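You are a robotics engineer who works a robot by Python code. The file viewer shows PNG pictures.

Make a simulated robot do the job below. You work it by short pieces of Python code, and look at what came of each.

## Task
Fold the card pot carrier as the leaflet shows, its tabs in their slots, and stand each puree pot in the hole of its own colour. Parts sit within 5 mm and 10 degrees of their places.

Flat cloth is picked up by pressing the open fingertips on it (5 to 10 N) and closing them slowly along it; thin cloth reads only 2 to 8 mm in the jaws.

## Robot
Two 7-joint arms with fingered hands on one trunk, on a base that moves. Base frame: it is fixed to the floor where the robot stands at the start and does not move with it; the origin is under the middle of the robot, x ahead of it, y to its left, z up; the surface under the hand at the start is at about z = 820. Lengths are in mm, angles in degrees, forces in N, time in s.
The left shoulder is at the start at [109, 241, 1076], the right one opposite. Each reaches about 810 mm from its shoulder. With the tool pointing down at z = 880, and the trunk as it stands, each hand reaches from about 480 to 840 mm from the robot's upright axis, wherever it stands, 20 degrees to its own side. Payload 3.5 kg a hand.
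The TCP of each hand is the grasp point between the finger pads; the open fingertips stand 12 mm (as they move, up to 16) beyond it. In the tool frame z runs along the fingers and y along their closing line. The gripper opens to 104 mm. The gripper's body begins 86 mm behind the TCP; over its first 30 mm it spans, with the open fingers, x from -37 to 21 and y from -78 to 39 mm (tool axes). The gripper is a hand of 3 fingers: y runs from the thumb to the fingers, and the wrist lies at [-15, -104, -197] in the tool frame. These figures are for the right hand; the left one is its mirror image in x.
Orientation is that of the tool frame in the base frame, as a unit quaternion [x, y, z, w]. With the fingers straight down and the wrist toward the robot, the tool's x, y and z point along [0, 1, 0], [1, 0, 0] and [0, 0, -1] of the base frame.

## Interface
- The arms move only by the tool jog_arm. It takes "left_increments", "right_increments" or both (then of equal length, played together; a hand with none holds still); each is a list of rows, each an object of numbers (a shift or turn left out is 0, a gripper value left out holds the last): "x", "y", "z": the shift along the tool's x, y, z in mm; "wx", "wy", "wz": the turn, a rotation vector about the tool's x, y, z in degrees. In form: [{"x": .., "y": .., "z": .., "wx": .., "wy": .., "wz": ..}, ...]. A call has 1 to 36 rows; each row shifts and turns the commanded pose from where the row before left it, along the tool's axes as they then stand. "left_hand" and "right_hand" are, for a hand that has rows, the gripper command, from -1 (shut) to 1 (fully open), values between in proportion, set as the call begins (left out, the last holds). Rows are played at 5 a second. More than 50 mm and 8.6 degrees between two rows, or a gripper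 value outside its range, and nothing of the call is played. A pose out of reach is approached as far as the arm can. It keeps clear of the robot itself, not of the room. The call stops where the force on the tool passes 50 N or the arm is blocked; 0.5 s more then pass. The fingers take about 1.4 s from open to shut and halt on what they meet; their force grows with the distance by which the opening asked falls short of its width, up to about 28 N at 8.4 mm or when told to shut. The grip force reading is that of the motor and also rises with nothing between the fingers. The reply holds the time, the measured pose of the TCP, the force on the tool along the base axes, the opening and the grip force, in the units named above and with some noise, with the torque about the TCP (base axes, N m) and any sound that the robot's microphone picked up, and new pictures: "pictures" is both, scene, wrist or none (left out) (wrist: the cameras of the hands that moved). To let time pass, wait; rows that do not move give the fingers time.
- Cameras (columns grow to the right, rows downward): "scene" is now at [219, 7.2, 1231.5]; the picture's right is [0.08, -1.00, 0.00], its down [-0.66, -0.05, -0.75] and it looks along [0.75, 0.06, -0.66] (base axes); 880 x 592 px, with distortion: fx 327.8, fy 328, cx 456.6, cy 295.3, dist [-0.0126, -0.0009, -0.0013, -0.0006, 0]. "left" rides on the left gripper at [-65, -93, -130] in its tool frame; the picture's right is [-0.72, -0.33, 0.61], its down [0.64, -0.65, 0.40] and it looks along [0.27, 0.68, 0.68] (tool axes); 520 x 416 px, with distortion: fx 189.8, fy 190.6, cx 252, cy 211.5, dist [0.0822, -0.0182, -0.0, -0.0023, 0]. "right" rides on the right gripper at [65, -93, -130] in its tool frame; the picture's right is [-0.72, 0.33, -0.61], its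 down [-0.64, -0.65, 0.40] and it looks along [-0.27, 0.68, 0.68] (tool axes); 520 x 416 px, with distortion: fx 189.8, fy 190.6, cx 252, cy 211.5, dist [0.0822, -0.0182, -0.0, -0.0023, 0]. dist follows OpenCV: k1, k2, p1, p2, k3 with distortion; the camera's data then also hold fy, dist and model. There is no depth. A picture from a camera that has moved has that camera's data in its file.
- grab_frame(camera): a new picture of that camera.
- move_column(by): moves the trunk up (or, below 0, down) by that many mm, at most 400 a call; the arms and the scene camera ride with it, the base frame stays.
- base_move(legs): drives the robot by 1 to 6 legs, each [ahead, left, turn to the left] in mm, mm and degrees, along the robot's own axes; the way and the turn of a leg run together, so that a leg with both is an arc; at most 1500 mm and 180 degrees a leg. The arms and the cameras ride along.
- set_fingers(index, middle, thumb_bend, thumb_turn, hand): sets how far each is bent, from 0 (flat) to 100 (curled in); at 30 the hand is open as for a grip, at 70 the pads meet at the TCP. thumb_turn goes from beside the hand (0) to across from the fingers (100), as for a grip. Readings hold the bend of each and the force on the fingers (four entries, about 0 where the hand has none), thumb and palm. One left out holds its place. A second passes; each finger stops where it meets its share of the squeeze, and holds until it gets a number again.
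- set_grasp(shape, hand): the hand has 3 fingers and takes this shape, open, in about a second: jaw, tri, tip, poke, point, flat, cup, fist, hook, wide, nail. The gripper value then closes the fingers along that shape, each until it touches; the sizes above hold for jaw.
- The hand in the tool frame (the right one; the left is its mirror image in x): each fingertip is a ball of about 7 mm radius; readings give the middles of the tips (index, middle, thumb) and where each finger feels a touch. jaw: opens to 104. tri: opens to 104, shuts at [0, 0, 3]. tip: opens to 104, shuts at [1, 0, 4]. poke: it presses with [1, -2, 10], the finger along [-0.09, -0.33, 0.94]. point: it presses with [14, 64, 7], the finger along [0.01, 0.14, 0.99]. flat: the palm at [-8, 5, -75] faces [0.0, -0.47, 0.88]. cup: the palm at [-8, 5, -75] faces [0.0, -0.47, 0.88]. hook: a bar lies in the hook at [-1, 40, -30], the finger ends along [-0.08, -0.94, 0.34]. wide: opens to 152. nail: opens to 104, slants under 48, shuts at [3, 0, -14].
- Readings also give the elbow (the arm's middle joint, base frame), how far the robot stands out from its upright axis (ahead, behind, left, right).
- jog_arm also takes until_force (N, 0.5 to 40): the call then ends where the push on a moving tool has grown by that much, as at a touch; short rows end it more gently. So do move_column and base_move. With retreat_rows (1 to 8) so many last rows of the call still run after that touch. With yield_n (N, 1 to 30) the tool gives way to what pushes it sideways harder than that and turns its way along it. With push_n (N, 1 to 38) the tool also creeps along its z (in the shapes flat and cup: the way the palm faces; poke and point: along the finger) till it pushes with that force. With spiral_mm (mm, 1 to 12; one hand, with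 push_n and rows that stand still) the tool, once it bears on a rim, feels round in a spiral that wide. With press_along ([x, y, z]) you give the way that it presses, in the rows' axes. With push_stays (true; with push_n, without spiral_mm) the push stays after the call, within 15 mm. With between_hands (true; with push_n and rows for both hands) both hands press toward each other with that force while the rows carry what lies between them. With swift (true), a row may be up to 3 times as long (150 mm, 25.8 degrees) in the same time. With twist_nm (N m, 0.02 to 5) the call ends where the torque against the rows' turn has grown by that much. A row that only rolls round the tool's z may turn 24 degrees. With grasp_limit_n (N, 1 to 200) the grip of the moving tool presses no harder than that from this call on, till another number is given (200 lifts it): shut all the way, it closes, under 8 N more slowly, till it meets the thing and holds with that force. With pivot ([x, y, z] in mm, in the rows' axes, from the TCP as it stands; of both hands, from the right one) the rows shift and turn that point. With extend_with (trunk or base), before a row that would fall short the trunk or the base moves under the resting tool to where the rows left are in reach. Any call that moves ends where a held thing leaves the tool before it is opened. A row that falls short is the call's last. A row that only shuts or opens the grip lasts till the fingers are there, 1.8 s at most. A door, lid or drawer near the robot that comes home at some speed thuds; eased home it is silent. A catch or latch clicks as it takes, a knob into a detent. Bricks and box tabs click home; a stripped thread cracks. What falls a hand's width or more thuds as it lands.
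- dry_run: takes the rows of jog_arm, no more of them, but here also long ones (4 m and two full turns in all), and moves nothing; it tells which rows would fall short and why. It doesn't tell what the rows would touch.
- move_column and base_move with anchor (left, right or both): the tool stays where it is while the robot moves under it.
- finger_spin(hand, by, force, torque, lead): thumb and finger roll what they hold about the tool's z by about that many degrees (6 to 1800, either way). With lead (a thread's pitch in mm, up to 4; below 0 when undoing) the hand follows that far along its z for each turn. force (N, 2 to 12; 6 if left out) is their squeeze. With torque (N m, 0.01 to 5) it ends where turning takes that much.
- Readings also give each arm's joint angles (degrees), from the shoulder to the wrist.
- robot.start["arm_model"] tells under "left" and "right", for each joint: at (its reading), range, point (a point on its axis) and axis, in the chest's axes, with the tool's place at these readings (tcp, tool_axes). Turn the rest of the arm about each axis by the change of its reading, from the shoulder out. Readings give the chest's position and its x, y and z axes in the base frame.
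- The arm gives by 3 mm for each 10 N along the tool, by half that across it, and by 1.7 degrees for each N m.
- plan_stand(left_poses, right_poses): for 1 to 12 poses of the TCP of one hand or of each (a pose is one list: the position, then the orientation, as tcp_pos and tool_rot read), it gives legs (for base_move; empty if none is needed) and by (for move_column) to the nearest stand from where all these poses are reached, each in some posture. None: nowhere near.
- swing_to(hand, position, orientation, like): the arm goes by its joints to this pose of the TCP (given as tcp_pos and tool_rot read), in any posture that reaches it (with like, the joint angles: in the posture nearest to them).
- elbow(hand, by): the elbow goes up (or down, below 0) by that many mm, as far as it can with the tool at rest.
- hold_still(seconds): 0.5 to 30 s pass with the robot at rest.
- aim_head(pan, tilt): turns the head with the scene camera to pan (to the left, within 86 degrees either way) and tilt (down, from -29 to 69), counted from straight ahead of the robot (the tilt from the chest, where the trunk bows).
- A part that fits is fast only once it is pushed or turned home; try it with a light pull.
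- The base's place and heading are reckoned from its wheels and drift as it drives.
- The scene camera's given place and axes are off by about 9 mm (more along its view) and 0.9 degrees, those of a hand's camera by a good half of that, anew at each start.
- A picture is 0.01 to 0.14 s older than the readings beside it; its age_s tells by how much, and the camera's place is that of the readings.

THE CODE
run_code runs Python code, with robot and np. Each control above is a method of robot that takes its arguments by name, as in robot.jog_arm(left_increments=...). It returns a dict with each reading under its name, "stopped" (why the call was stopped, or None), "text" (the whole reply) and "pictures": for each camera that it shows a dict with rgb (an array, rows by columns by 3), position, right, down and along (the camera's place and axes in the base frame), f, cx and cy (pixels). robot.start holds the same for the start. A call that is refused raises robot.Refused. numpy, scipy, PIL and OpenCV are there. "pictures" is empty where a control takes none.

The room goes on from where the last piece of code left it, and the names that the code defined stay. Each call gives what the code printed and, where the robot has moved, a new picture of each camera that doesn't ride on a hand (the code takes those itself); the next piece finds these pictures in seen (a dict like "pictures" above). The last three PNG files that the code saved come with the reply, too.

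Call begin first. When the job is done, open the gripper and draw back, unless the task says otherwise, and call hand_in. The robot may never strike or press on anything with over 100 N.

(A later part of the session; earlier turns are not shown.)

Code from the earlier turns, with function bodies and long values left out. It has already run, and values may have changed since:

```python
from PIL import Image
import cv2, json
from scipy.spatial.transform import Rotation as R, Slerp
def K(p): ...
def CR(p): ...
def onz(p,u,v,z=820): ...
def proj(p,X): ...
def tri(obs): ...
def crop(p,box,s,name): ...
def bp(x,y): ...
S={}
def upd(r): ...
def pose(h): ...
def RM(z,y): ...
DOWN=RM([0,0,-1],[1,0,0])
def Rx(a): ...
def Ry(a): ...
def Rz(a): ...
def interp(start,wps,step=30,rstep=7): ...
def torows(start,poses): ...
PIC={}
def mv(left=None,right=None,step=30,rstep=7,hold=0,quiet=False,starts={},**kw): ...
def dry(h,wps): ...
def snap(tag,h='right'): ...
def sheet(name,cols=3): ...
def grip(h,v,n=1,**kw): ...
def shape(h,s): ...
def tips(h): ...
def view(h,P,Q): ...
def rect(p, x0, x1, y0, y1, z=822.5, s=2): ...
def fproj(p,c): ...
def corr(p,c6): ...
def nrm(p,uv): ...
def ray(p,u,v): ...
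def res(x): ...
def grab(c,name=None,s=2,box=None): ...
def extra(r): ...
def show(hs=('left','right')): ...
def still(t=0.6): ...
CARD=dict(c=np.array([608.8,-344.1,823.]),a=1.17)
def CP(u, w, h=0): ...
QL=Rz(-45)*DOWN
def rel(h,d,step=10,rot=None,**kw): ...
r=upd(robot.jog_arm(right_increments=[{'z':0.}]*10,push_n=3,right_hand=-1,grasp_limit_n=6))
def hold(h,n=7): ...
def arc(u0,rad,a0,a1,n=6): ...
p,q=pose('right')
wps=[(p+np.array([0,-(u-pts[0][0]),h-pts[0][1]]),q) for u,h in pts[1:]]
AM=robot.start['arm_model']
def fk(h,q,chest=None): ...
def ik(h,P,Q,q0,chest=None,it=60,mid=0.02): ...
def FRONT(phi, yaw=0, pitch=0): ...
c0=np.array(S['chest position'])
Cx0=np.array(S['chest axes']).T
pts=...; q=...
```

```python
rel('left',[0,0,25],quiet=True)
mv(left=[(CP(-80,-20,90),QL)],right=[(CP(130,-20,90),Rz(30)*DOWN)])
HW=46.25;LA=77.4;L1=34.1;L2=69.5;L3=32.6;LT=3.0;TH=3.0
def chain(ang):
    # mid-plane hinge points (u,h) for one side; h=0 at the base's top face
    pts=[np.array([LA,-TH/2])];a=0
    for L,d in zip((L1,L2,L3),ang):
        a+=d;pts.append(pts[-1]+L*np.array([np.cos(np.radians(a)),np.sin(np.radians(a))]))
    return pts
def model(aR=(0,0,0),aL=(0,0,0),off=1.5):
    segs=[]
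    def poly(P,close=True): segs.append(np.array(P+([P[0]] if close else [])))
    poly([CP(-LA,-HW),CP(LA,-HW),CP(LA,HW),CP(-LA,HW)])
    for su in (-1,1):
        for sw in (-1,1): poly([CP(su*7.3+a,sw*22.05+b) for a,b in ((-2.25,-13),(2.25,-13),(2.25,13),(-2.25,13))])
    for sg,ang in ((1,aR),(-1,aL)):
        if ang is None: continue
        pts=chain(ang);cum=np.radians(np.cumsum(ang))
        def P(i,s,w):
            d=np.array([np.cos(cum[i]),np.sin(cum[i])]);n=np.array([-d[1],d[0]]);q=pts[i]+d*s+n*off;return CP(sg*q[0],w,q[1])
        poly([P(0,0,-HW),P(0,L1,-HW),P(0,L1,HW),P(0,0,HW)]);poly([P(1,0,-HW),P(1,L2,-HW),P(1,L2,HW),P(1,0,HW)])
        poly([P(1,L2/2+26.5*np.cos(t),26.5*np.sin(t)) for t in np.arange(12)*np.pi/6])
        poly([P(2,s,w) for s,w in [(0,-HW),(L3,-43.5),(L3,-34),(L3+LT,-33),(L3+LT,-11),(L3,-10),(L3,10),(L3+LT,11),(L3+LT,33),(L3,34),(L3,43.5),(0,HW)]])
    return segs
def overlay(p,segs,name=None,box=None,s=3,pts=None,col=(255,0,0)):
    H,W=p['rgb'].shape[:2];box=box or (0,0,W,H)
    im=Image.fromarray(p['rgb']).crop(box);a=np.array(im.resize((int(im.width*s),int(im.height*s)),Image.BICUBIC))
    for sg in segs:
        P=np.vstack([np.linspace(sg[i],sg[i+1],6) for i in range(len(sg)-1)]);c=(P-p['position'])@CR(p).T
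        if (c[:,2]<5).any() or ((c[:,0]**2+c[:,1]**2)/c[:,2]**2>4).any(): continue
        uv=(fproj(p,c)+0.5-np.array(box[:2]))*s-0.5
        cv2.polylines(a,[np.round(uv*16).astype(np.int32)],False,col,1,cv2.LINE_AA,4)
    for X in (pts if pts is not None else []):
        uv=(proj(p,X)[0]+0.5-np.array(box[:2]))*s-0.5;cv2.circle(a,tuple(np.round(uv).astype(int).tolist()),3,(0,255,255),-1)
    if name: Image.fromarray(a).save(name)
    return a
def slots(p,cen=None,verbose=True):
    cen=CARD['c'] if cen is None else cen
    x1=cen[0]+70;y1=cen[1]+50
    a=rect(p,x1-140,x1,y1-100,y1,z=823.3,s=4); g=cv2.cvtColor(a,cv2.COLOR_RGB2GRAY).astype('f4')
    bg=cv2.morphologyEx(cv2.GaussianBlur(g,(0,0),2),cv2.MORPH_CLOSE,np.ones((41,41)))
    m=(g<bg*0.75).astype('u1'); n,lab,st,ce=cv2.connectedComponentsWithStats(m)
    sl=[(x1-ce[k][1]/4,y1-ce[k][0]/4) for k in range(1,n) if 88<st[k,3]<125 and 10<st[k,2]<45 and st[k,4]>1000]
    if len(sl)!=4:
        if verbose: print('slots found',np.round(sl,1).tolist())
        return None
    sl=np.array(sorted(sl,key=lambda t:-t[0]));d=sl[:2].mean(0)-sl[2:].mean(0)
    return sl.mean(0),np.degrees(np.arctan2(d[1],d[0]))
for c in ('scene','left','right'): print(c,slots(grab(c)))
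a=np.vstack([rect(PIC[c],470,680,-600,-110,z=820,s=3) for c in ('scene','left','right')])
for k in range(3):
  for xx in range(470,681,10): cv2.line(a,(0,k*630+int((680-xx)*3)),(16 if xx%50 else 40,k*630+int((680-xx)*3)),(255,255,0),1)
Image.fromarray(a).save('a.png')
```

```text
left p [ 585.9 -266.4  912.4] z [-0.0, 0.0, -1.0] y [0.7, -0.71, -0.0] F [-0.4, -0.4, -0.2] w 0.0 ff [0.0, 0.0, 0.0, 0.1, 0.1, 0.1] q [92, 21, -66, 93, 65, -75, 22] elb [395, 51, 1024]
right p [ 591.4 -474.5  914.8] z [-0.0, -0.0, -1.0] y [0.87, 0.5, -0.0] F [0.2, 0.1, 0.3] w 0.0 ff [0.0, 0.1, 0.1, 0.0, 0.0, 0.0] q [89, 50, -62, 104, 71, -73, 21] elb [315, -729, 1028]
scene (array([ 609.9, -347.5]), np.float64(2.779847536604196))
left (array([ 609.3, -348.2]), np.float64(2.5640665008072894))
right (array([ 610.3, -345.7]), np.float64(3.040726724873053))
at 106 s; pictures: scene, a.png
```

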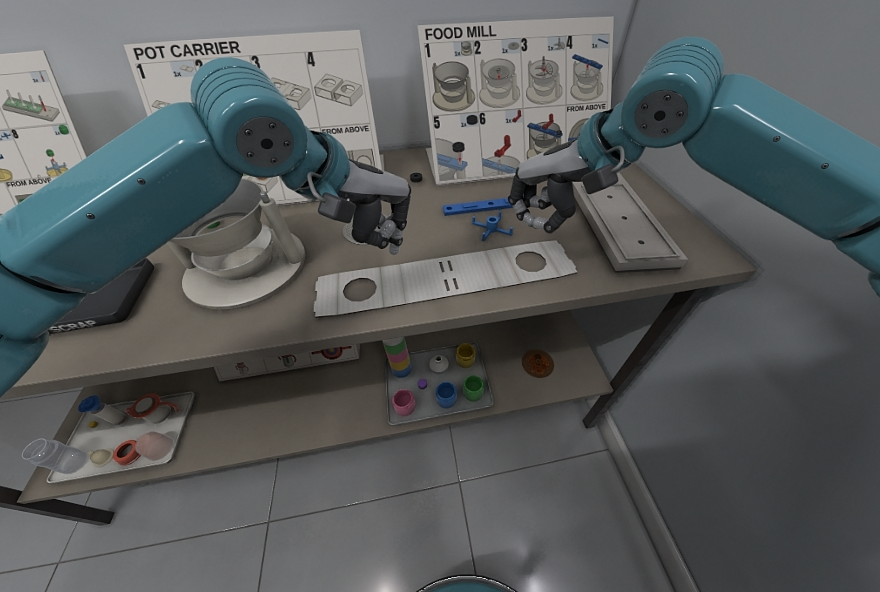

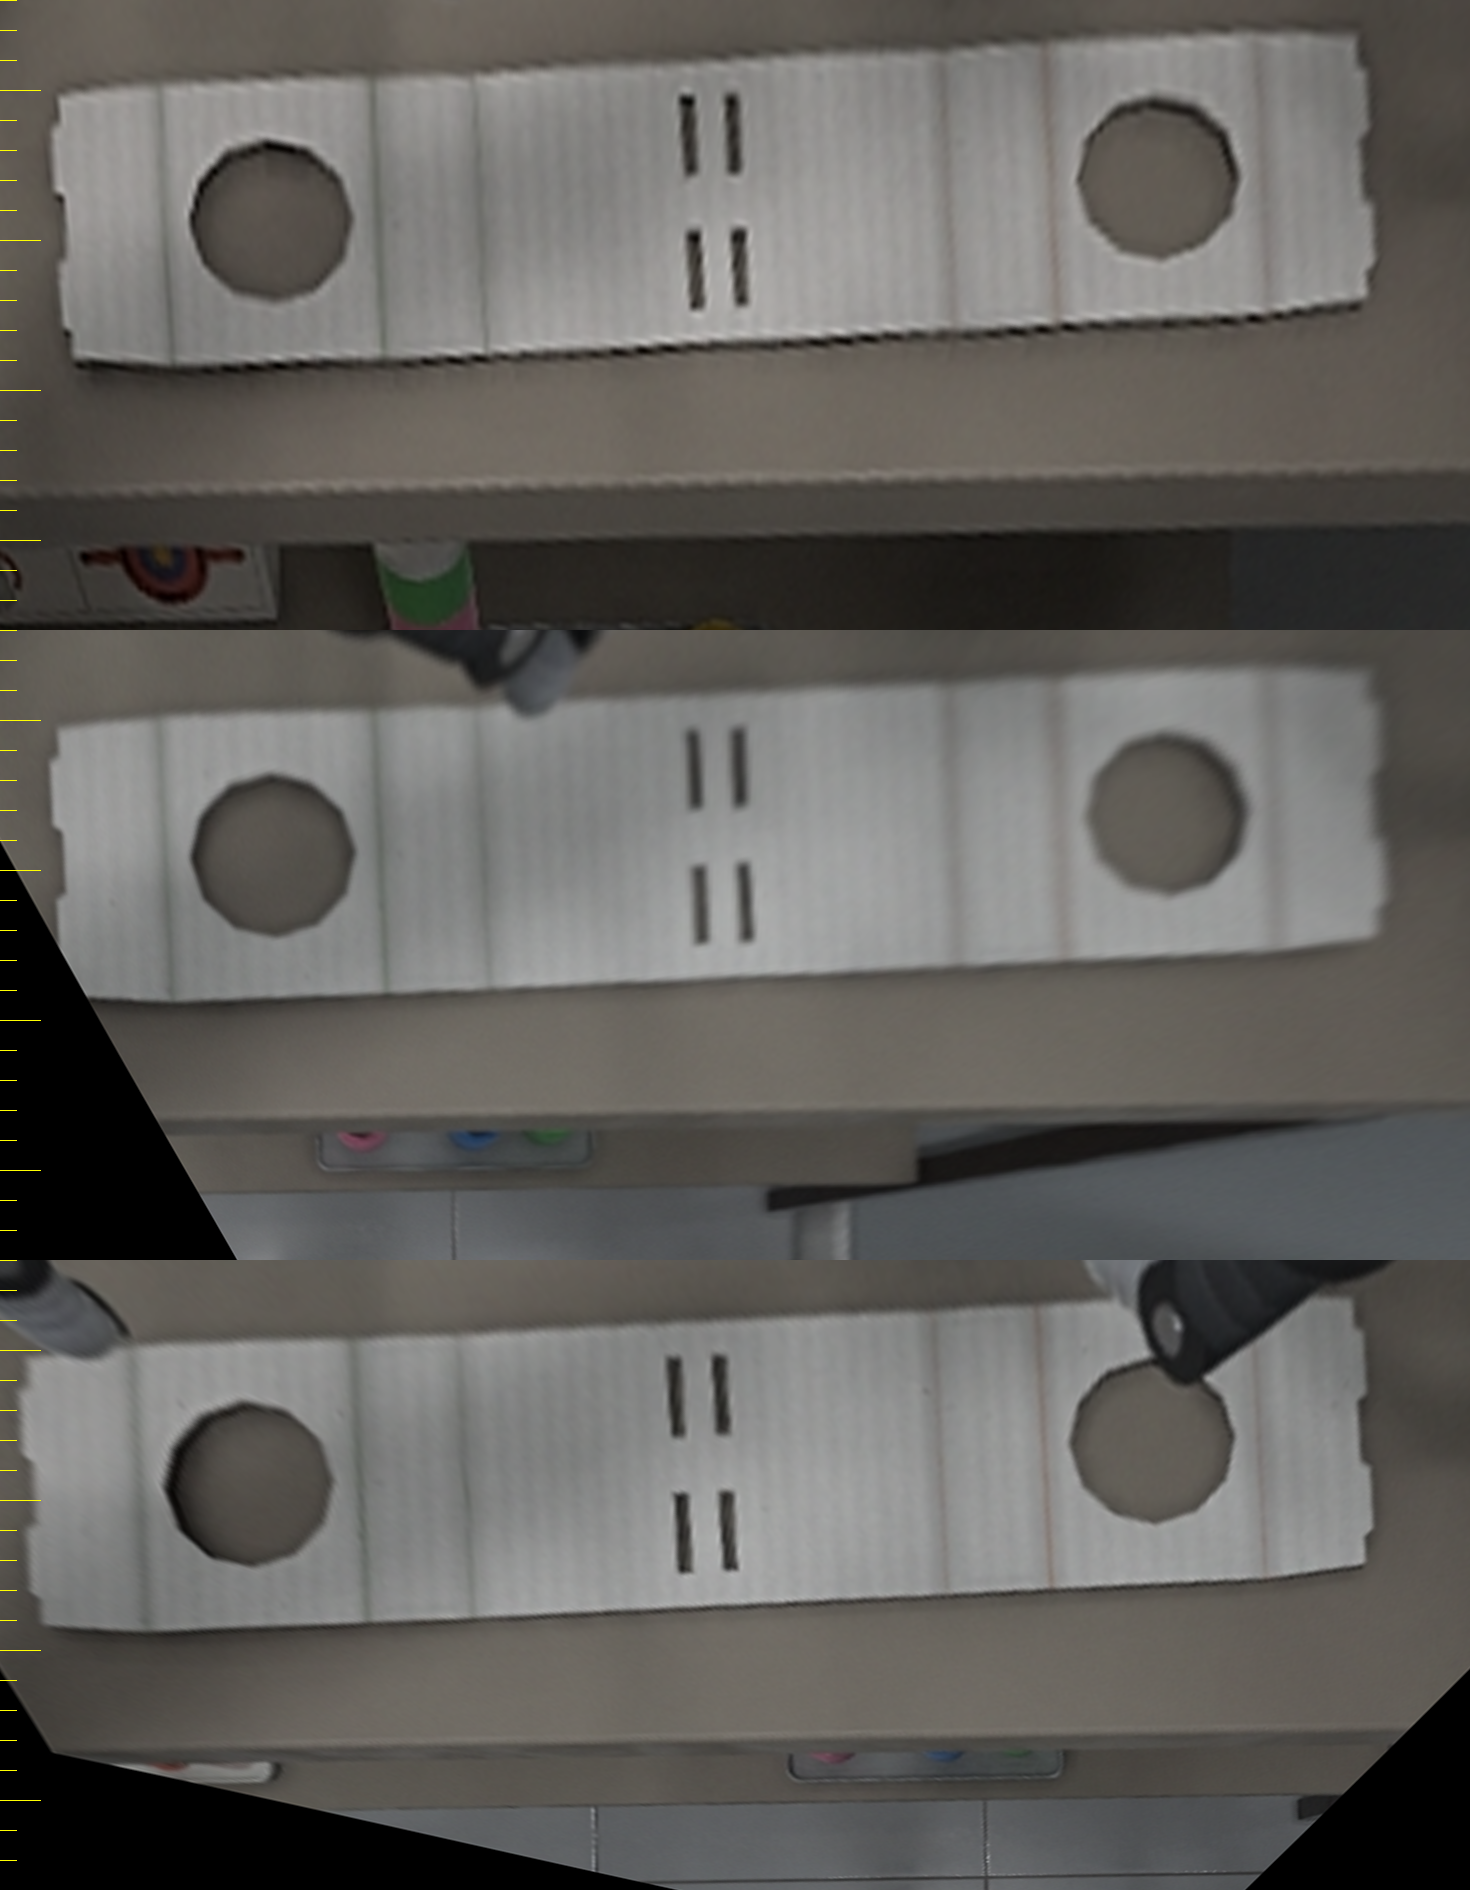

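```python
shape('right','poke'); grip('right',1,n=3)
mv(left=[(CP(-70,20,170),QL)],right=[(CP(90,20,170),Rz(45)*DOWN)])
r=upd(robot.base_move(legs=[[-115,0,0]])); extra(r)
r=upd(robot.move_column(by=-80)); extra(r)
r=upd(robot.aim_head(pan=-4,tilt=36))
print(S['robot x, y, heading'],S['chest position']); show()
mv(left=[(CP(-70,0,80),QL)],right=[(CP(70,0,80),Rz(45)*DOWN)])
for c in ('scene','left','right'): print(c,slots(grab(c)))
```

```text
left p [ 629.4 -271.   994.7] z [-0.0, 0.01, -1.0] y [0.71, -0.71, -0.01] F [1.0, 0.4, -0.5] w 0.0 ff [0.0, 0.0, 0.0, 0.0, 0.0, 0.0] q [103, 14, -63, 74, 73, -79, 12] elb [409, 13, 1080]
right p [ 627.9 -434.4  990.5] z [-0.01, 0.0, -1.0] y [0.7, 0.71, -0.0] F [0.0, 0.3, -0.6] w 0.0 ff [0.0, 0.0, 0.0, 0.0, 0.1, 0.1] q [100, 37, -60, 83, 84, -79, -1] elb [364, -672, 1067]
[-114.9, -274.1, 0.1] [6.8, -272.2, 999.5]
left p [ 511.  -269.9  915.3] z [0.0, -0.0, -1.0] y [0.71, -0.7, 0.0] F [0.4, -0.9, 0.8] w 0.0 ff [0.0, 0.1, 0.1, 0.0, 0.1, 0.0] q [97, 9, -45, 86, 58, -94, 14] elb [320, -2, 942]
right p [ 510.5 -432.1  912.4] z [0.0, 0.01, -1.0] y [0.7, 0.71, 0.0] F [0.4, -0.2, -0.6] w 0.0 ff [0.0, 0.0, 0.0, 0.0, 0.0, 0.1] q [92, 33, -39, 94, 72, -93, 2] elb [281, -661, 936]
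left p [ 606.4 -274.9  902.3] z [-0.0, -0.0, -1.0] y [0.71, -0.7, -0.0] F [-0.1, -0.3, -0.2] w 0.0 ff [0.0, 0.0, 0.0, 0.0, 0.0, 0.0] q [106, 0, -48, 49, 60, -80, -6] elb [331, -51, 989]
right p [ 612.5 -412.5  903. ] z [-0.0, -0.0, -1.0] y [0.7, 0.71, -0.0] F [0.2, 0.2, -0.3] w 0.0 ff [0.0, 0.0, 0.0, 0.0, 0.0, 0.0] q [102, 18, -43, 58, 67, -85, -16] elb [320, -589, 972]
scene (array([ 608.4, -346.8]), np.float64(2.6549961374004827))
left (array([ 607.9, -348.4]), np.float64(2.548065493770371))
right (array([ 608., -345.]), np.float64(2.9206567989701884))
at 115 s; pictures: scene
```

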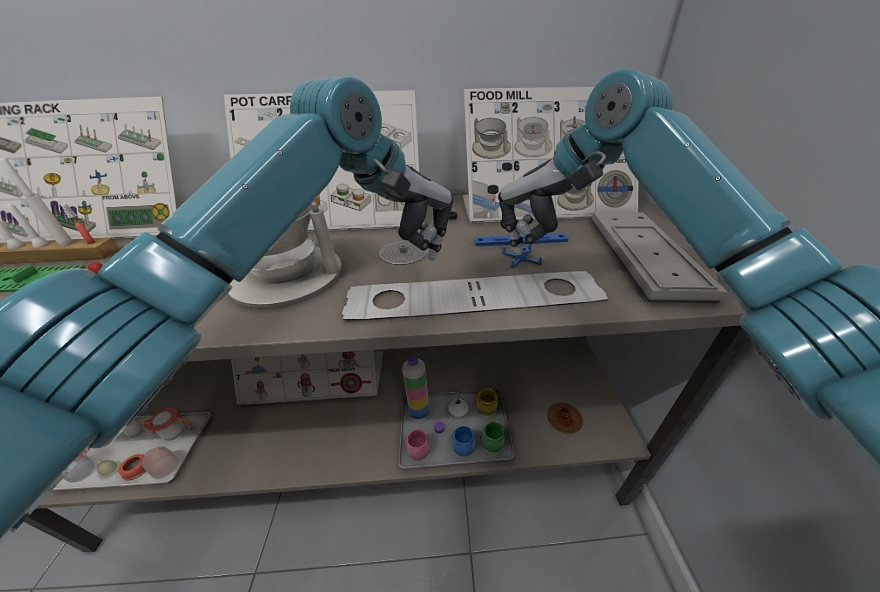

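```python
CARD=dict(c=np.array([608.2,-346.7,823.]),a=2.7)
QR45=Rz(45)*DOWN
mv(left=[(CP(-62,15,20),QL)],right=[(CP(62,15,20),QR45)],step=15,hold=1)
rel('left',[0,0,-14],step=1.5,until_force=2.5);rel('right',[0,0,-14],step=1.5,until_force=2.5)
z=[{'z':0.}]*5
r=upd(robot.jog_arm(left_increments=z,right_increments=z,push_n=4,press_along=[0,0,1])); extra(r); show()
a0,b0=CP(-62,15),CP(62,15)
CARD=dict(c=np.array([536,-315,823.]),a=0.8)
dL,dR=CP(-62,15)-a0,CP(62,15)-b0
n=16
pl,ql=pose('left');pr,qr=pose('right')
mv(left=[(pl+dL*i/n,ql) for i in range(1,n+1)],right=[(pr+dR*i/n,qr) for i in range(1,n+1)],push_n=4,press_along=[0,0,1])
pl,ql=pose('left');pr,qr=pose('right')
mv(left=[(pl+[0,0,20],ql),(pl+[30,0,70],ql)],right=[(pr+[0,0,20],qr),(pr+[30,0,70],qr)],step=15)
for c in ('scene','left','right'): print(c,slots(grab(c)))
overlay(PIC['left'],model(),'a.png',s=2.5)
```

```text
left p [ 623.  -283.4  840.6] z [-0.0, 0.01, -1.0] y [0.7, -0.71, -0.01] F [0.1, -0.4, -0.1] w 0.0 ff [0.0, 0.0, 0.0, 0.0, 0.0, 0.2] q [103, -2, -52, 42, 61, -72, -10] elb [325, -63, 969]
right p [ 625.1 -409.7  843.5] z [0.0, 0.0, -1.0] y [0.71, 0.71, 0.0] F [-0.2, -0.5, -0.6] w 0.0 ff [0.0, 0.0, 0.0, 0.0, 0.0, 0.0] q [96, 18, -44, 57, 65, -80, -18] elb [317, -586, 940]
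>> stopped in row 9 (left hand): the force on the tool changed by as much as was asked; the commanded pose now lies on the row's line, as far along as the tool got
left p [ 620.5 -281.7  833.6] z [-0.0, 0.01, -1.0] y [0.7, -0.71, -0.01] F [0.2, 0.8, 0.5] w 0.0 ff [0.7, 0.1, 0.0, 0.0, 0.1, 0.0] q [102, -1, -52, 43, 61, -72, -9] elb [328, -59, 963]
>> stopped in row 10 (right hand): the force on the tool changed by as much as was asked; the commanded pose now lies on the row's line, as far along as the tool got
right p [ 624.1 -409.6  833.5] z [0.0, 0.0, -1.0] y [0.71, 0.71, 0.0] F [-1.3, -0.2, 1.4] w 0.0 ff [1.1, 0.1, 0.0, 0.1, 0.0, 0.0] q [95, 18, -44, 58, 65, -79, -18] elb [314, -588, 936]
left p [ 622.6 -283.   834.6] z [-0.0, 0.01, -1.0] y [0.7, -0.71, -0.0] F [0.4, 0.2, 4.9] w 0.0 ff [4.3, 0.1, 0.0, 0.1, 0.0, 0.1] q [102, -1, -52, 43, 61, -71, -10] elb [326, -60, 960]
right p [ 624.  -409.4  833.4] z [0.0, 0.0, -1.0] y [0.71, 0.71, 0.0] F [-0.3, -1.9, 4.5] w 0.0 ff [4.2, 0.0, 0.0, 0.0, 0.0, 0.0] q [95, 18, -44, 58, 65, -79, -18] elb [314, -588, 936]
left p [ 553.3 -252.6  834.2] z [-0.0, 0.01, -1.0] y [0.7, -0.71, -0.0] F [0.6, -0.7, 2.8] w 0.0 ff [2.4, 0.1, 0.0, 0.0, 0.1, 0.1] q [92, 13, -52, 79, 59, -81, 6] elb [318, 18, 913]
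right p [ 549.8 -375.7  834.4] z [0.0, 0.0, -1.0] y [0.71, 0.71, 0.0] F [0.7, 0.8, 3.9] w 0.0 ff [3.7, 0.0, 0.0, 0.0, 0.0, 0.1] q [87, 24, -44, 86, 62, -84, 0] elb [298, -617, 898]
left p [ 582.  -250.8  902.6] z [-0.0, 0.01, -1.0] y [0.7, -0.71, -0.01] F [0.0, 0.5, -0.1] w 0.0 ff [0.1, 0.0, 0.0, 0.0, 0.1, 0.0] q [103, 8, -49, 63, 62, -84, 0] elb [327, -13, 968]
right p [ 581.  -378.5  903.1] z [-0.0, -0.0, -1.0] y [0.71, 0.71, -0.0] F [0.2, 0.2, 0.4] w 0.0 ff [0.0, 0.0, 0.0, 0.1, 0.0, 0.0] q [98, 19, -43, 71, 64, -88, -6] elb [315, -590, 951]
scene (array([ 554.8, -322. ]), np.float64(3.918888537765457))
left (array([ 554.5, -322.2]), np.float64(3.5887970500524684))
right (array([ 554.6, -322. ]), np.float64(4.22383910370673))
at 129 s; pictures: scene, a.png
```

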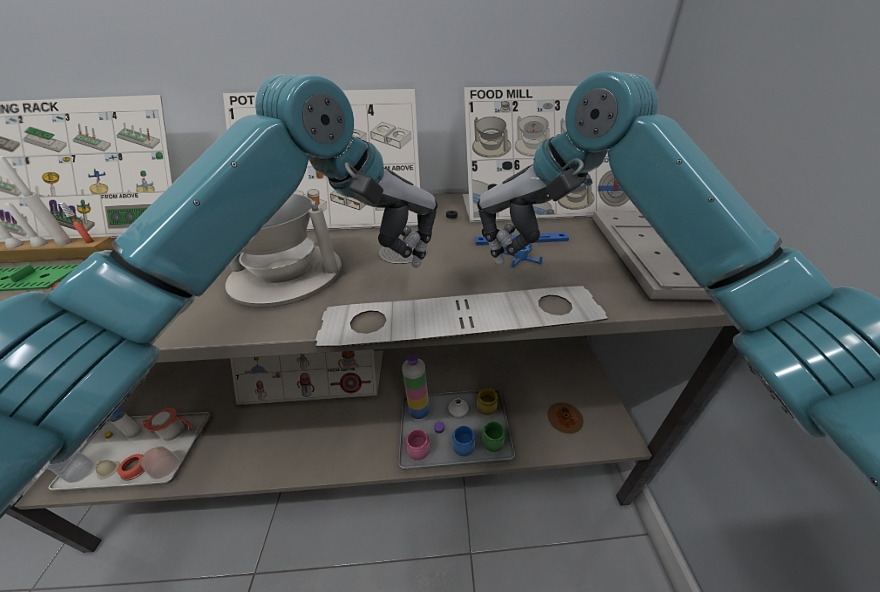

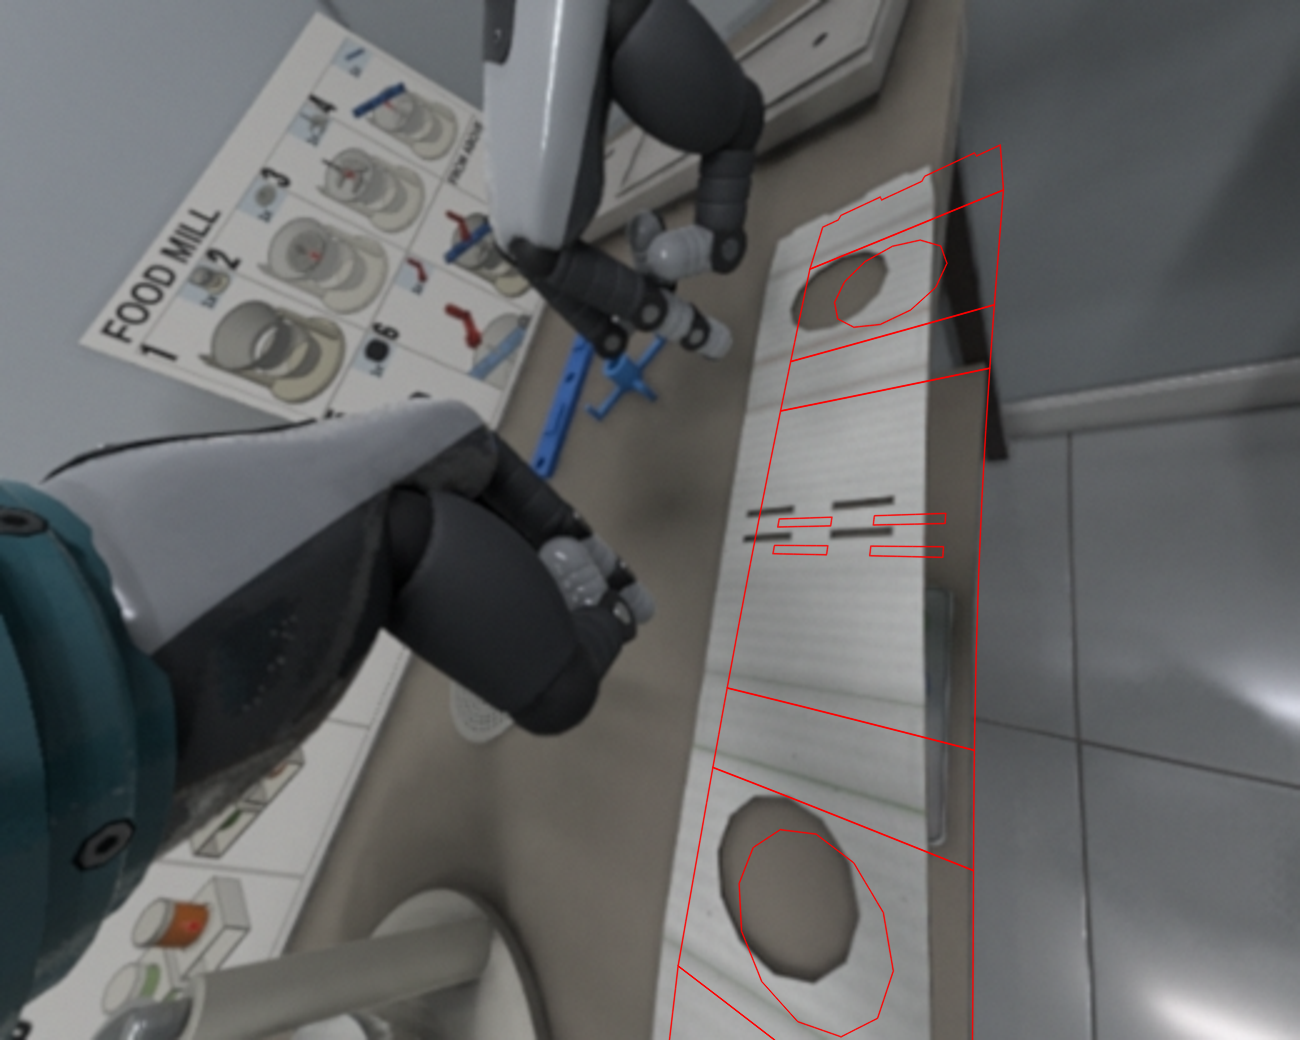

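```python
CARD=dict(c=np.array([554.6,-322.1,823.]),a=3.9)
QLt=Rz(-40)*Ry(-28)*DOWN;QRt=Rz(40)*Ry(-28)*DOWN
def at_tip(h,X,Q,k=0): return (np.array(X)-Q.apply(S[h+'_fingertips'][k]),Q)
def drag(cnew,anew,u=60,w=18,n=10,F=4):
    global CARD
    mv(left=[at_tip('left',CP(-u,w,40),QLt),at_tip('left',CP(-u,w,15),QLt)],right=[at_tip('right',CP(u,w,40),QRt),at_tip('right',CP(u,w,15),QRt)],step=20,hold=1,quiet=True)
    rel('left',[0,0,-14],step=1.5,until_force=2.5,quiet=True);rel('right',[0,0,-14],step=1.5,until_force=2.5,quiet=True)
    hold('left',F);hold('right',F);still()
    a0,b0=CP(-u,w),CP(u,w)
    CARD=dict(c=np.array(list(cnew)+[823.]),a=anew)
    dL,dR=CP(-u,w)-a0,CP(u,w)-b0
    pl,ql=pose('left');pr,qr=pose('right')
    mv(left=[(pl+dL*i/n,ql) for i in range(1,n+1)],right=[(pr+dR*i/n,qr) for i in range(1,n+1)],push_n=F,press_along=[float(v) for v in (ql.inv().apply([0,0,-1.]))])
    pl,ql=pose('left');pr,qr=pose('right')
    mv(left=[(pl+[0,0,15],ql),(pl+[20,0,70],ql)],right=[(pr+[0,0,15],qr),(pr+[20,0,70],qr)],step=15,quiet=True)
    for c in ('scene','left','right'): print(c,slots(grab(c)))
drag((536,-315),0.8)
```

```text
>> stopped in row 9 (left hand): the force on the tool changed by as much as was asked; the commanded pose now lies on the row's line, as far along as the tool got
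>> stopped in row 9 (right hand): the force on the tool changed by as much as was asked; the commanded pose now lies on the row's line, as far along as the tool got
left p [ 568.8 -258.9  831.3] z [0.36, -0.3, -0.88] y [0.67, -0.57, 0.47] F [0.2, 0.6, 3.6] w 0.0 ff [3.3, 0.0, 0.0, 0.1, 0.1, 0.1] q [74, 22, -46, 98, 41, -55, 15] elb [269, 61, 838]
right p [ 577.7 -382.2  831.1] z [0.37, 0.31, -0.88] y [0.67, 0.56, 0.48] F [0.3, -0.1, 3.8] w 0.0 ff [3.4, 0.0, 0.0, 0.0, 0.0, 0.0] q [68, 31, -33, 99, 54, -55, 0] elb [238, -653, 827]
meanF L [0.18, -0.71, 3.31] R [0.56, 0.27, 3.7] touch [[-2.7, -1.3, 8.6], None, None] [[1.4, -1.9, 7.8], None, None]
left p [ 553.4 -251.6  830.5] z [0.37, -0.3, -0.88] y [0.67, -0.57, 0.47] F [1.1, -1.0, 3.7] w 0.0 ff [3.7, 0.0, 0.0, 0.0, 0.1, 0.0] q [73, 24, -46, 103, 40, -56, 17] elb [266, 72, 834]
right p [ 556.1 -373.8  831.4] z [0.37, 0.31, -0.88] y [0.67, 0.56, 0.48] F [1.2, 0.5, 4.3] w 0.0 ff [4.2, 0.0, 0.0, 0.1, 0.0, 0.0] q [65, 32, -33, 105, 52, -57, 4] elb [230, -659, 818]
scene (array([ 536.9, -315.4]), np.float64(0.9509891967231551))
left (array([ 535.4, -314.3]), np.float64(0.8606710683282155))
right (array([ 535.6, -315.5]), np.float64(1.3984624793524967))
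at 142 s; pictures: scene
```

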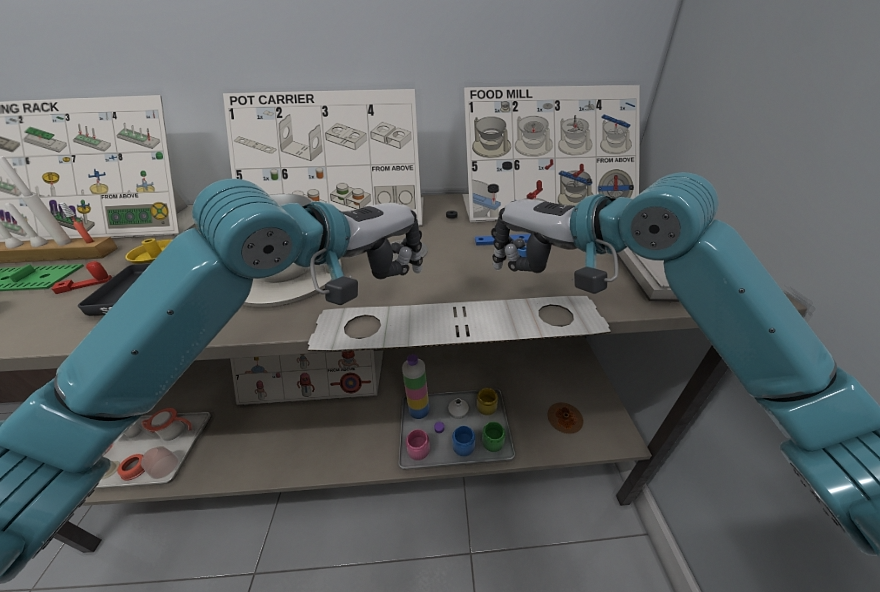

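```python
CARD=dict(c=np.array([535.9,-315.1,823.]),a=1.0)
def FQ(h,phi,yaw=0,pitch=0):
    sg=1 if h=='right' else -1
    return Rz(CARD['a'])*Rx(-sg*phi)*Rz(sg*yaw)*Ry(pitch)*RM([1,0,0],[0,0,1])
def pinch_pose(h,ang,s=16,w=-33,link=2,pitch=0,yaw=0,du=0,dh=0):
    sg=1 if h=='right' else -1
    pts=chain(ang);phi=sum(ang[:link+1]);q=pts[link]+s*np.array([np.cos(np.radians(phi)),np.sin(np.radians(phi))])
    Q=FQ(h,phi,yaw,pitch)
    return CP(sg*(q[0]+du),w,q[1]+dh)-Q.apply([0,0,3.7]),Q
shape('right','tip'); grip('right',-0.3,n=6); print(S['right_fingertips'],S['right_width'])
P,Q=pinch_pose('right',(0,0,0));print(P)
pre=[([450,-470,900],Rz(15)*Ry(-50)*DOWN),([440,-500,850],Ry(-75)*DOWN),(P+[-45,0,0],Q)]
path=[pinch_pose('right',a) for a in [(0,0,0),(30,0,0),(60,0,0),(90,0,0),(90,30,0),(90,60,0),(90,60,30),(90,70,60),(90,80,90),(90,90,90)]]
dry('right',pre+path)
mv(right=pre[:1]);mv(right=pre[1:2]);mv(right=pre[2:])
dry('right',path)
```

```text
[[0.1, 26.2, 4.5], [-9.4, -4.9, -46.1], [-0.2, -26.5, 3.8]] 38.8
[ 502.6 -512.7  821.5]
right hand would fall short: row 1, 2, 3 (row 1: joint 4 at its end (1 is at the shoulder); short by 13.0 mm and 3.0 degrees; another posture of the arm reaches the last pose; with extend_with the robot looks for a place from which the rows are in reach)
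right fingertips at the last pose, as now bent (base frame): [[504.0, -349.0, 840.0], [453.0, -320.0, 831.0], [502.0, -297.0, 840.0]]
>> right hand out of reach, approached as far as the arm can: row 6 (row 6: joint 4 at its end (1 is at the shoulder); short by 11.0 mm and 2.0 degrees)
right p [ 460.5 -462.1  897.3] z [0.72, 0.21, -0.66] y [0.63, 0.19, 0.75] F [-0.2, -0.3, 0.3] w 38.9 ff [0.0, 0.0, 0.0, 0.0, 0.1, 0.1] q [36, 40, -12, 144, 16, -58, 33] elb [116, -704, 774]
>> right hand out of reach, approached as far as the arm can: row 1 (row 1: joint 4 at its end (1 is at the shoulder); short by 10.0 mm and 5.0 degrees)
right p [ 461.6 -461.5  895.9] z [0.73, 0.21, -0.65] y [0.62, 0.19, 0.76] F [0.2, -0.6, 0.4] w 38.9 ff [0.0, 0.0, 0.0, 0.0, 0.0, 0.1] q [34, 40, -12, 144, 14, -57, 33] elb [111, -702, 768]
right p [ 455.6 -515.6  820.4] z [1.0, 0.02, 0.0] y [0.0, -0.0, 1.0] F [0.5, 1.3, -0.1] w 38.9 ff [0.1, 0.0, 0.0, 0.0, 0.0, 0.0] q [7, -4, 7, 115, -19, 27, 21] elb [-15, -493, 689]
every row is in reach
right fingertips at the last pose, as now bent (base frame): [[505.0, -351.0, 841.0], [454.0, -321.0, 832.0], [503.0, -299.0, 841.0]]
at 150 s; pictures: scene
```

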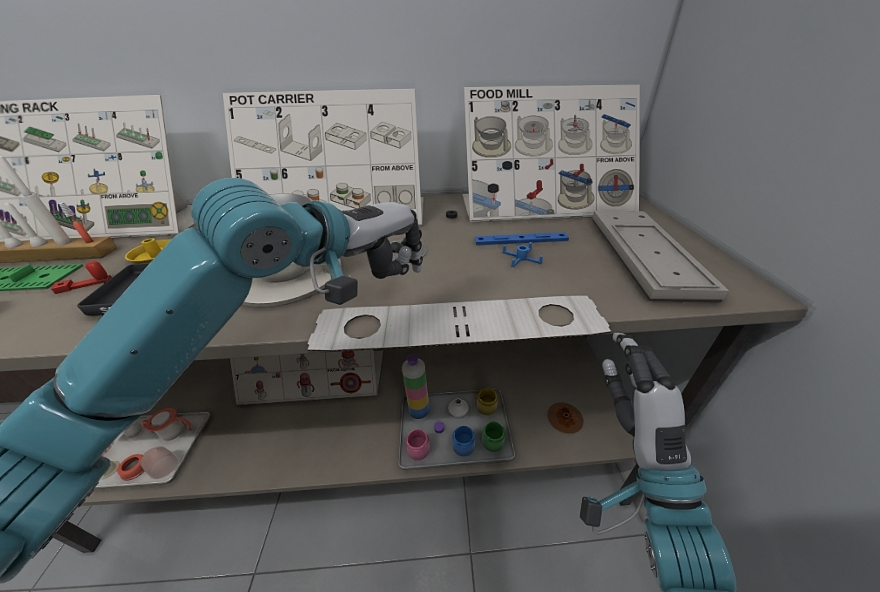

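```python
def press(h,X,Q,F=5,k=0,up=40):
    mv(**{h:[at_tip(h,X+[0,0,up],Q,k),at_tip(h,X+[0,0,14],Q,k)]},step=20,hold=1,quiet=True)
    rel(h,[0,0,-14],step=1.5,until_force=2.5,quiet=True); hold(h,F)
press('left',CP(-25,8),QLt,5)
P,Q=pinch_pose('right',(0,0,0))
mv(right=[(P,Q)],step=10,hold=2); print(P)
print(tips('right'))
grab('left');grab('right');grab('scene')
for c in ('scene','left','right'): print(c,slots(PIC[c]))
overlay(PIC['left'],model(),'a.png',(220,0,520,300),4,pts=tips('right'));overlay(PIC['right'],model(),'b.png',None,2.5,pts=tips('right'))
```

```text
>> stopped in row 8 (left hand): the force on the tool changed by as much as was asked; the commanded pose now lies on the row's line, as far along as the tool got
left p [ 545.8 -287.9  830.5] z [0.36, -0.3, -0.88] y [0.67, -0.57, 0.47] F [1.4, -0.5, 4.3] w 0.0 ff [4.4, 0.1, 0.0, 0.1, 0.0, 0.0] q [73, 19, -48, 103, 35, -58, 21] elb [271, 48, 829]
right p [ 502.7 -513.7  822.8] z [1.0, 0.02, 0.0] y [-0.0, 0.0, 1.0] F [0.1, -0.7, -0.3] w 38.9 ff [0.1, 0.0, 0.0, 0.1, 0.0, 0.0] q [15, -1, 5, 107, -12, 26, 14] elb [30, -510, 688]
[ 502.6 -512.7  821.5]
[[ 507.2 -513.4  849. ]
 [ 456.8 -524.1  817.9]
 [ 506.5 -514.   796.3]]
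slots found [[581.4, -268.0], [559.5, -322.8], [559.4, -308.3], [515.1, -323.5], [514.7, -308.8]]
scene None
left (array([ 537.8, -316. ]), np.float64(0.5136628982031377))
slots found []
right None
at 157 s; pictures: scene, a.png, b.png
```

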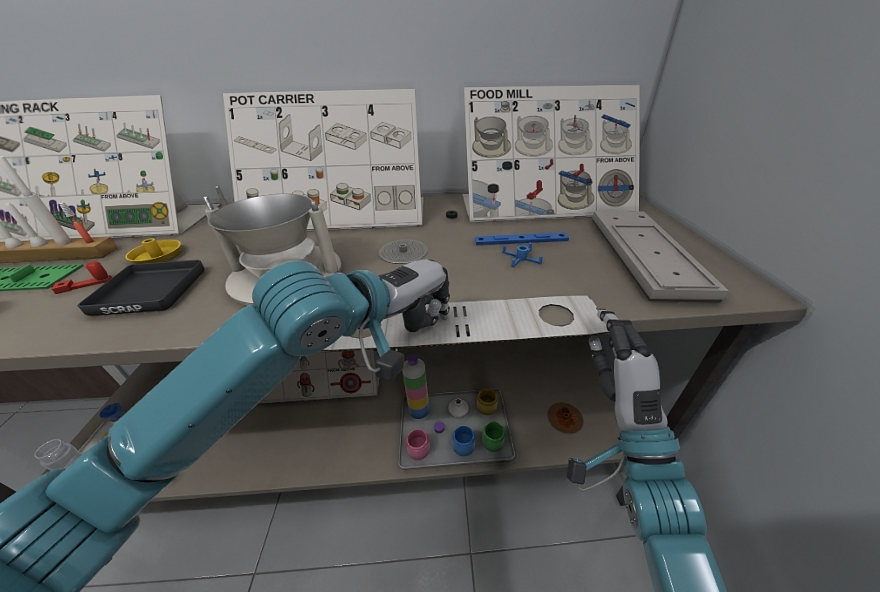

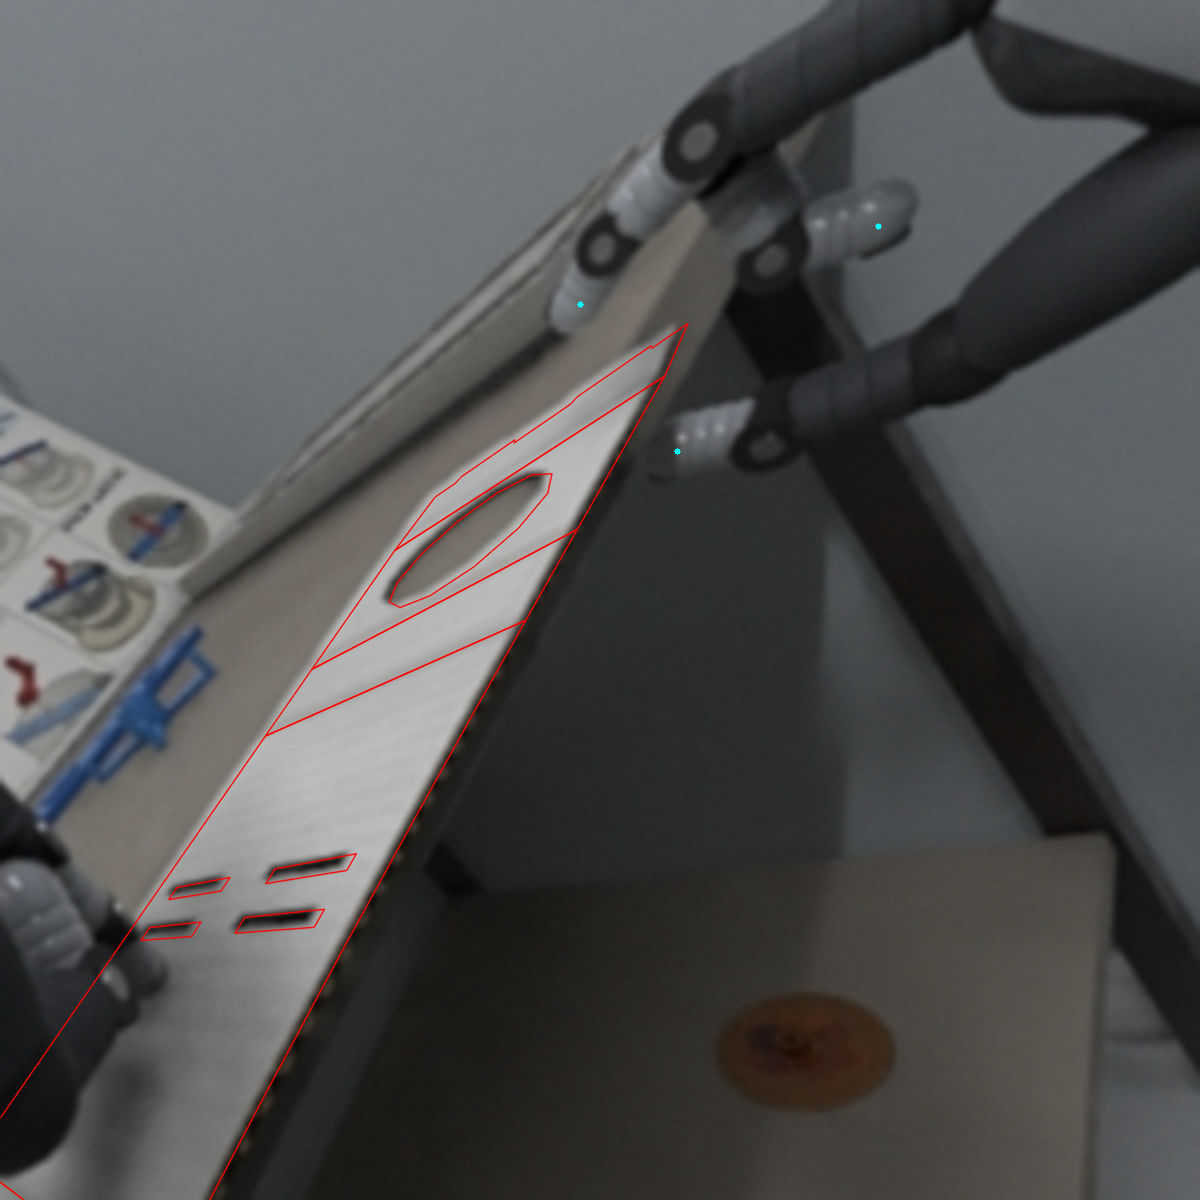

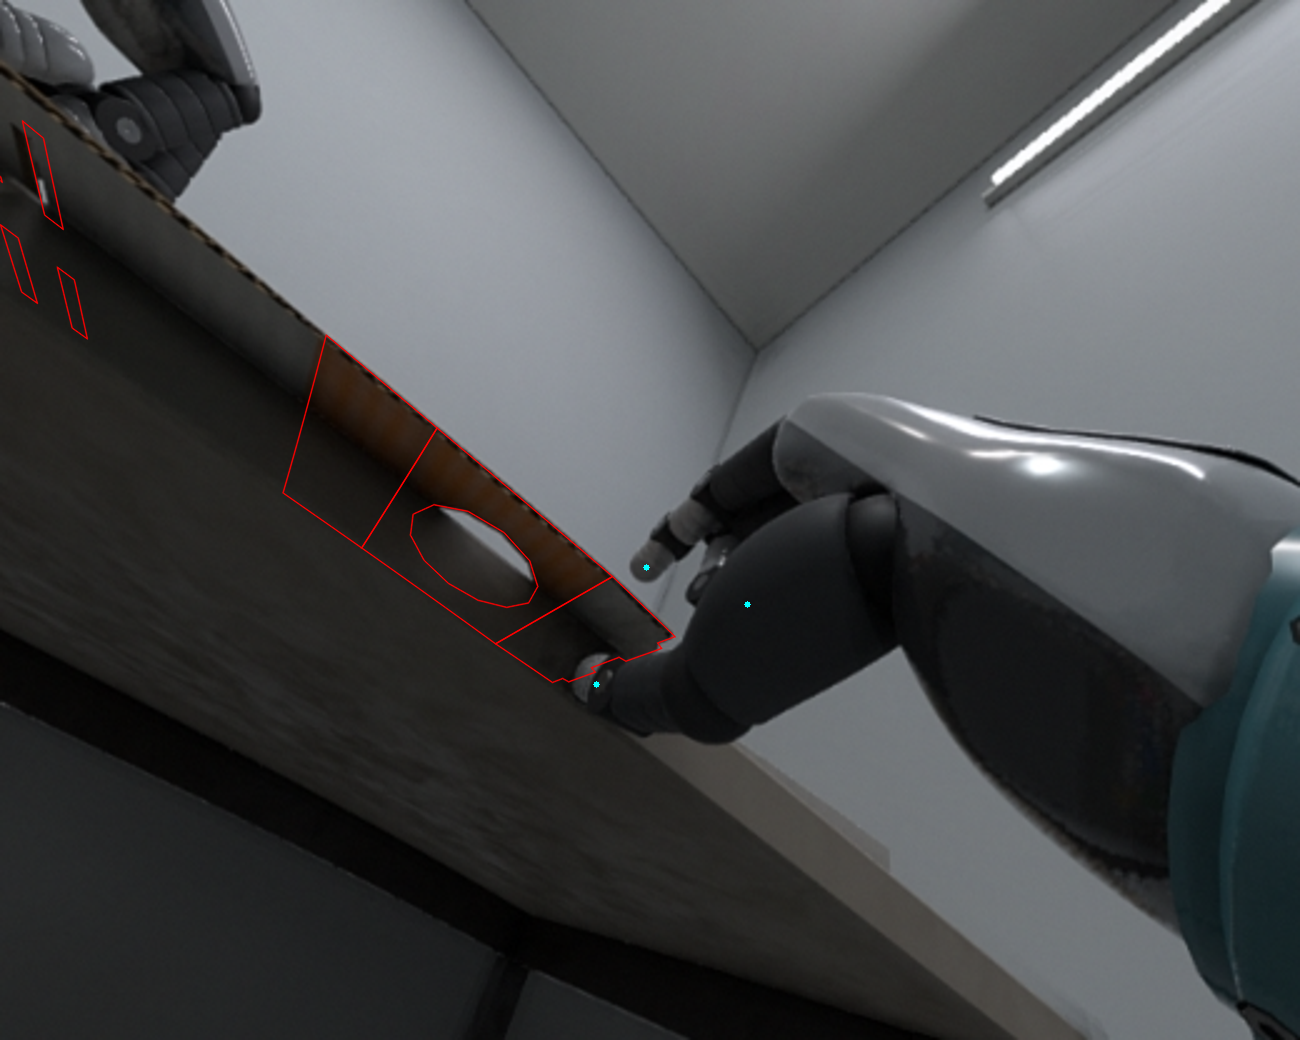

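```python
grip('right',-1,n=9,grasp_limit_n=12); show('right'); print(tips('right')); still()
def path(h,a0,a1,n,**kw): return [pinch_pose(h,tuple(np.array(a0)+(np.array(a1)-np.array(a0))*i/n),**kw) for i in range(1,n+1)]
def tq(h): print(h,'torque',S[h+'_wrist_torque'])
mv(right=path('right',(0,0,0),(15,6,0),5)); still(); tq('right')
mv(right=path('right',(15,6,0),(45,8,0),8)); still(); tq('right')
grab('left');grab('right');grab('scene')
overlay(PIC['left'],model((45,8,0)),'a.png',None,2.5,pts=tips('right'));overlay(PIC['right'],model((45,8,0)),'b.png',None,2.5,pts=tips('right'))
```

```text
right p [ 503.4 -513.3  824. ] z [1.0, 0.02, 0.0] y [0.0, 0.0, 1.0] F [0.9, -0.5, 2.6] w 0.0 ff [12.3, 0.0, 0.0, 0.0, 9.7, 0.0] q [16, -1, 5, 107, -12, 26, 14] elb [30, -510, 688]
[[ 507.3 -511.4  827.6]
 [ 443.9 -523.2  821.9]
 [ 505.8 -513.9  814.5]]
meanF L [-0.63, 0.07, 4.66] R [0.63, -0.16, 2.65] touch [[-2.0, -0.6, 7.7], None, None] [[1.8, -1.3, 4.7], None, [0.0, -3.6, 1.9]]
right p [ 502.2 -507.7  857.8] z [1.0, 0.01, -0.0] y [-0.0, 0.36, 0.93] F [-0.6, -0.4, 0.4] w 0.0 ff [11.3, 0.1, 0.0, 0.0, 11.5, 0.0] q [16, 13, 1, 115, -19, 17, 12] elb [40, -579, 693]
meanF L [-0.03, 0.94, 4.38] R [-0.79, -1.29, 0.18] touch [[-1.9, 1.6, 8.2], None, None] [[2.4, -1.3, 4.2], None, [0.0, -4.5, 2.0]]
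right torque [0.04, -0.03, -0.01]
right p [ 502.9 -465.5  915.4] z [1.0, 0.01, 0.0] y [-0.01, 0.8, 0.6] F [0.4, -0.1, -1.1] w 0.0 ff [10.9, 0.0, 0.0, 0.1, 11.7, 0.0] q [29, 43, -17, 127, -24, -7, 11] elb [90, -705, 772]
meanF L [-0.29, 0.86, 5.16] R [-0.37, -0.31, -0.7] touch [[-1.8, 0.7, 8.3], None, None] [[0.7, -0.4, 4.2], None, [0.1, -3.9, 1.7]]
right torque [0.01, -0.01, 0.06]
at 167 s; pictures: scene, a.png, b.png
```

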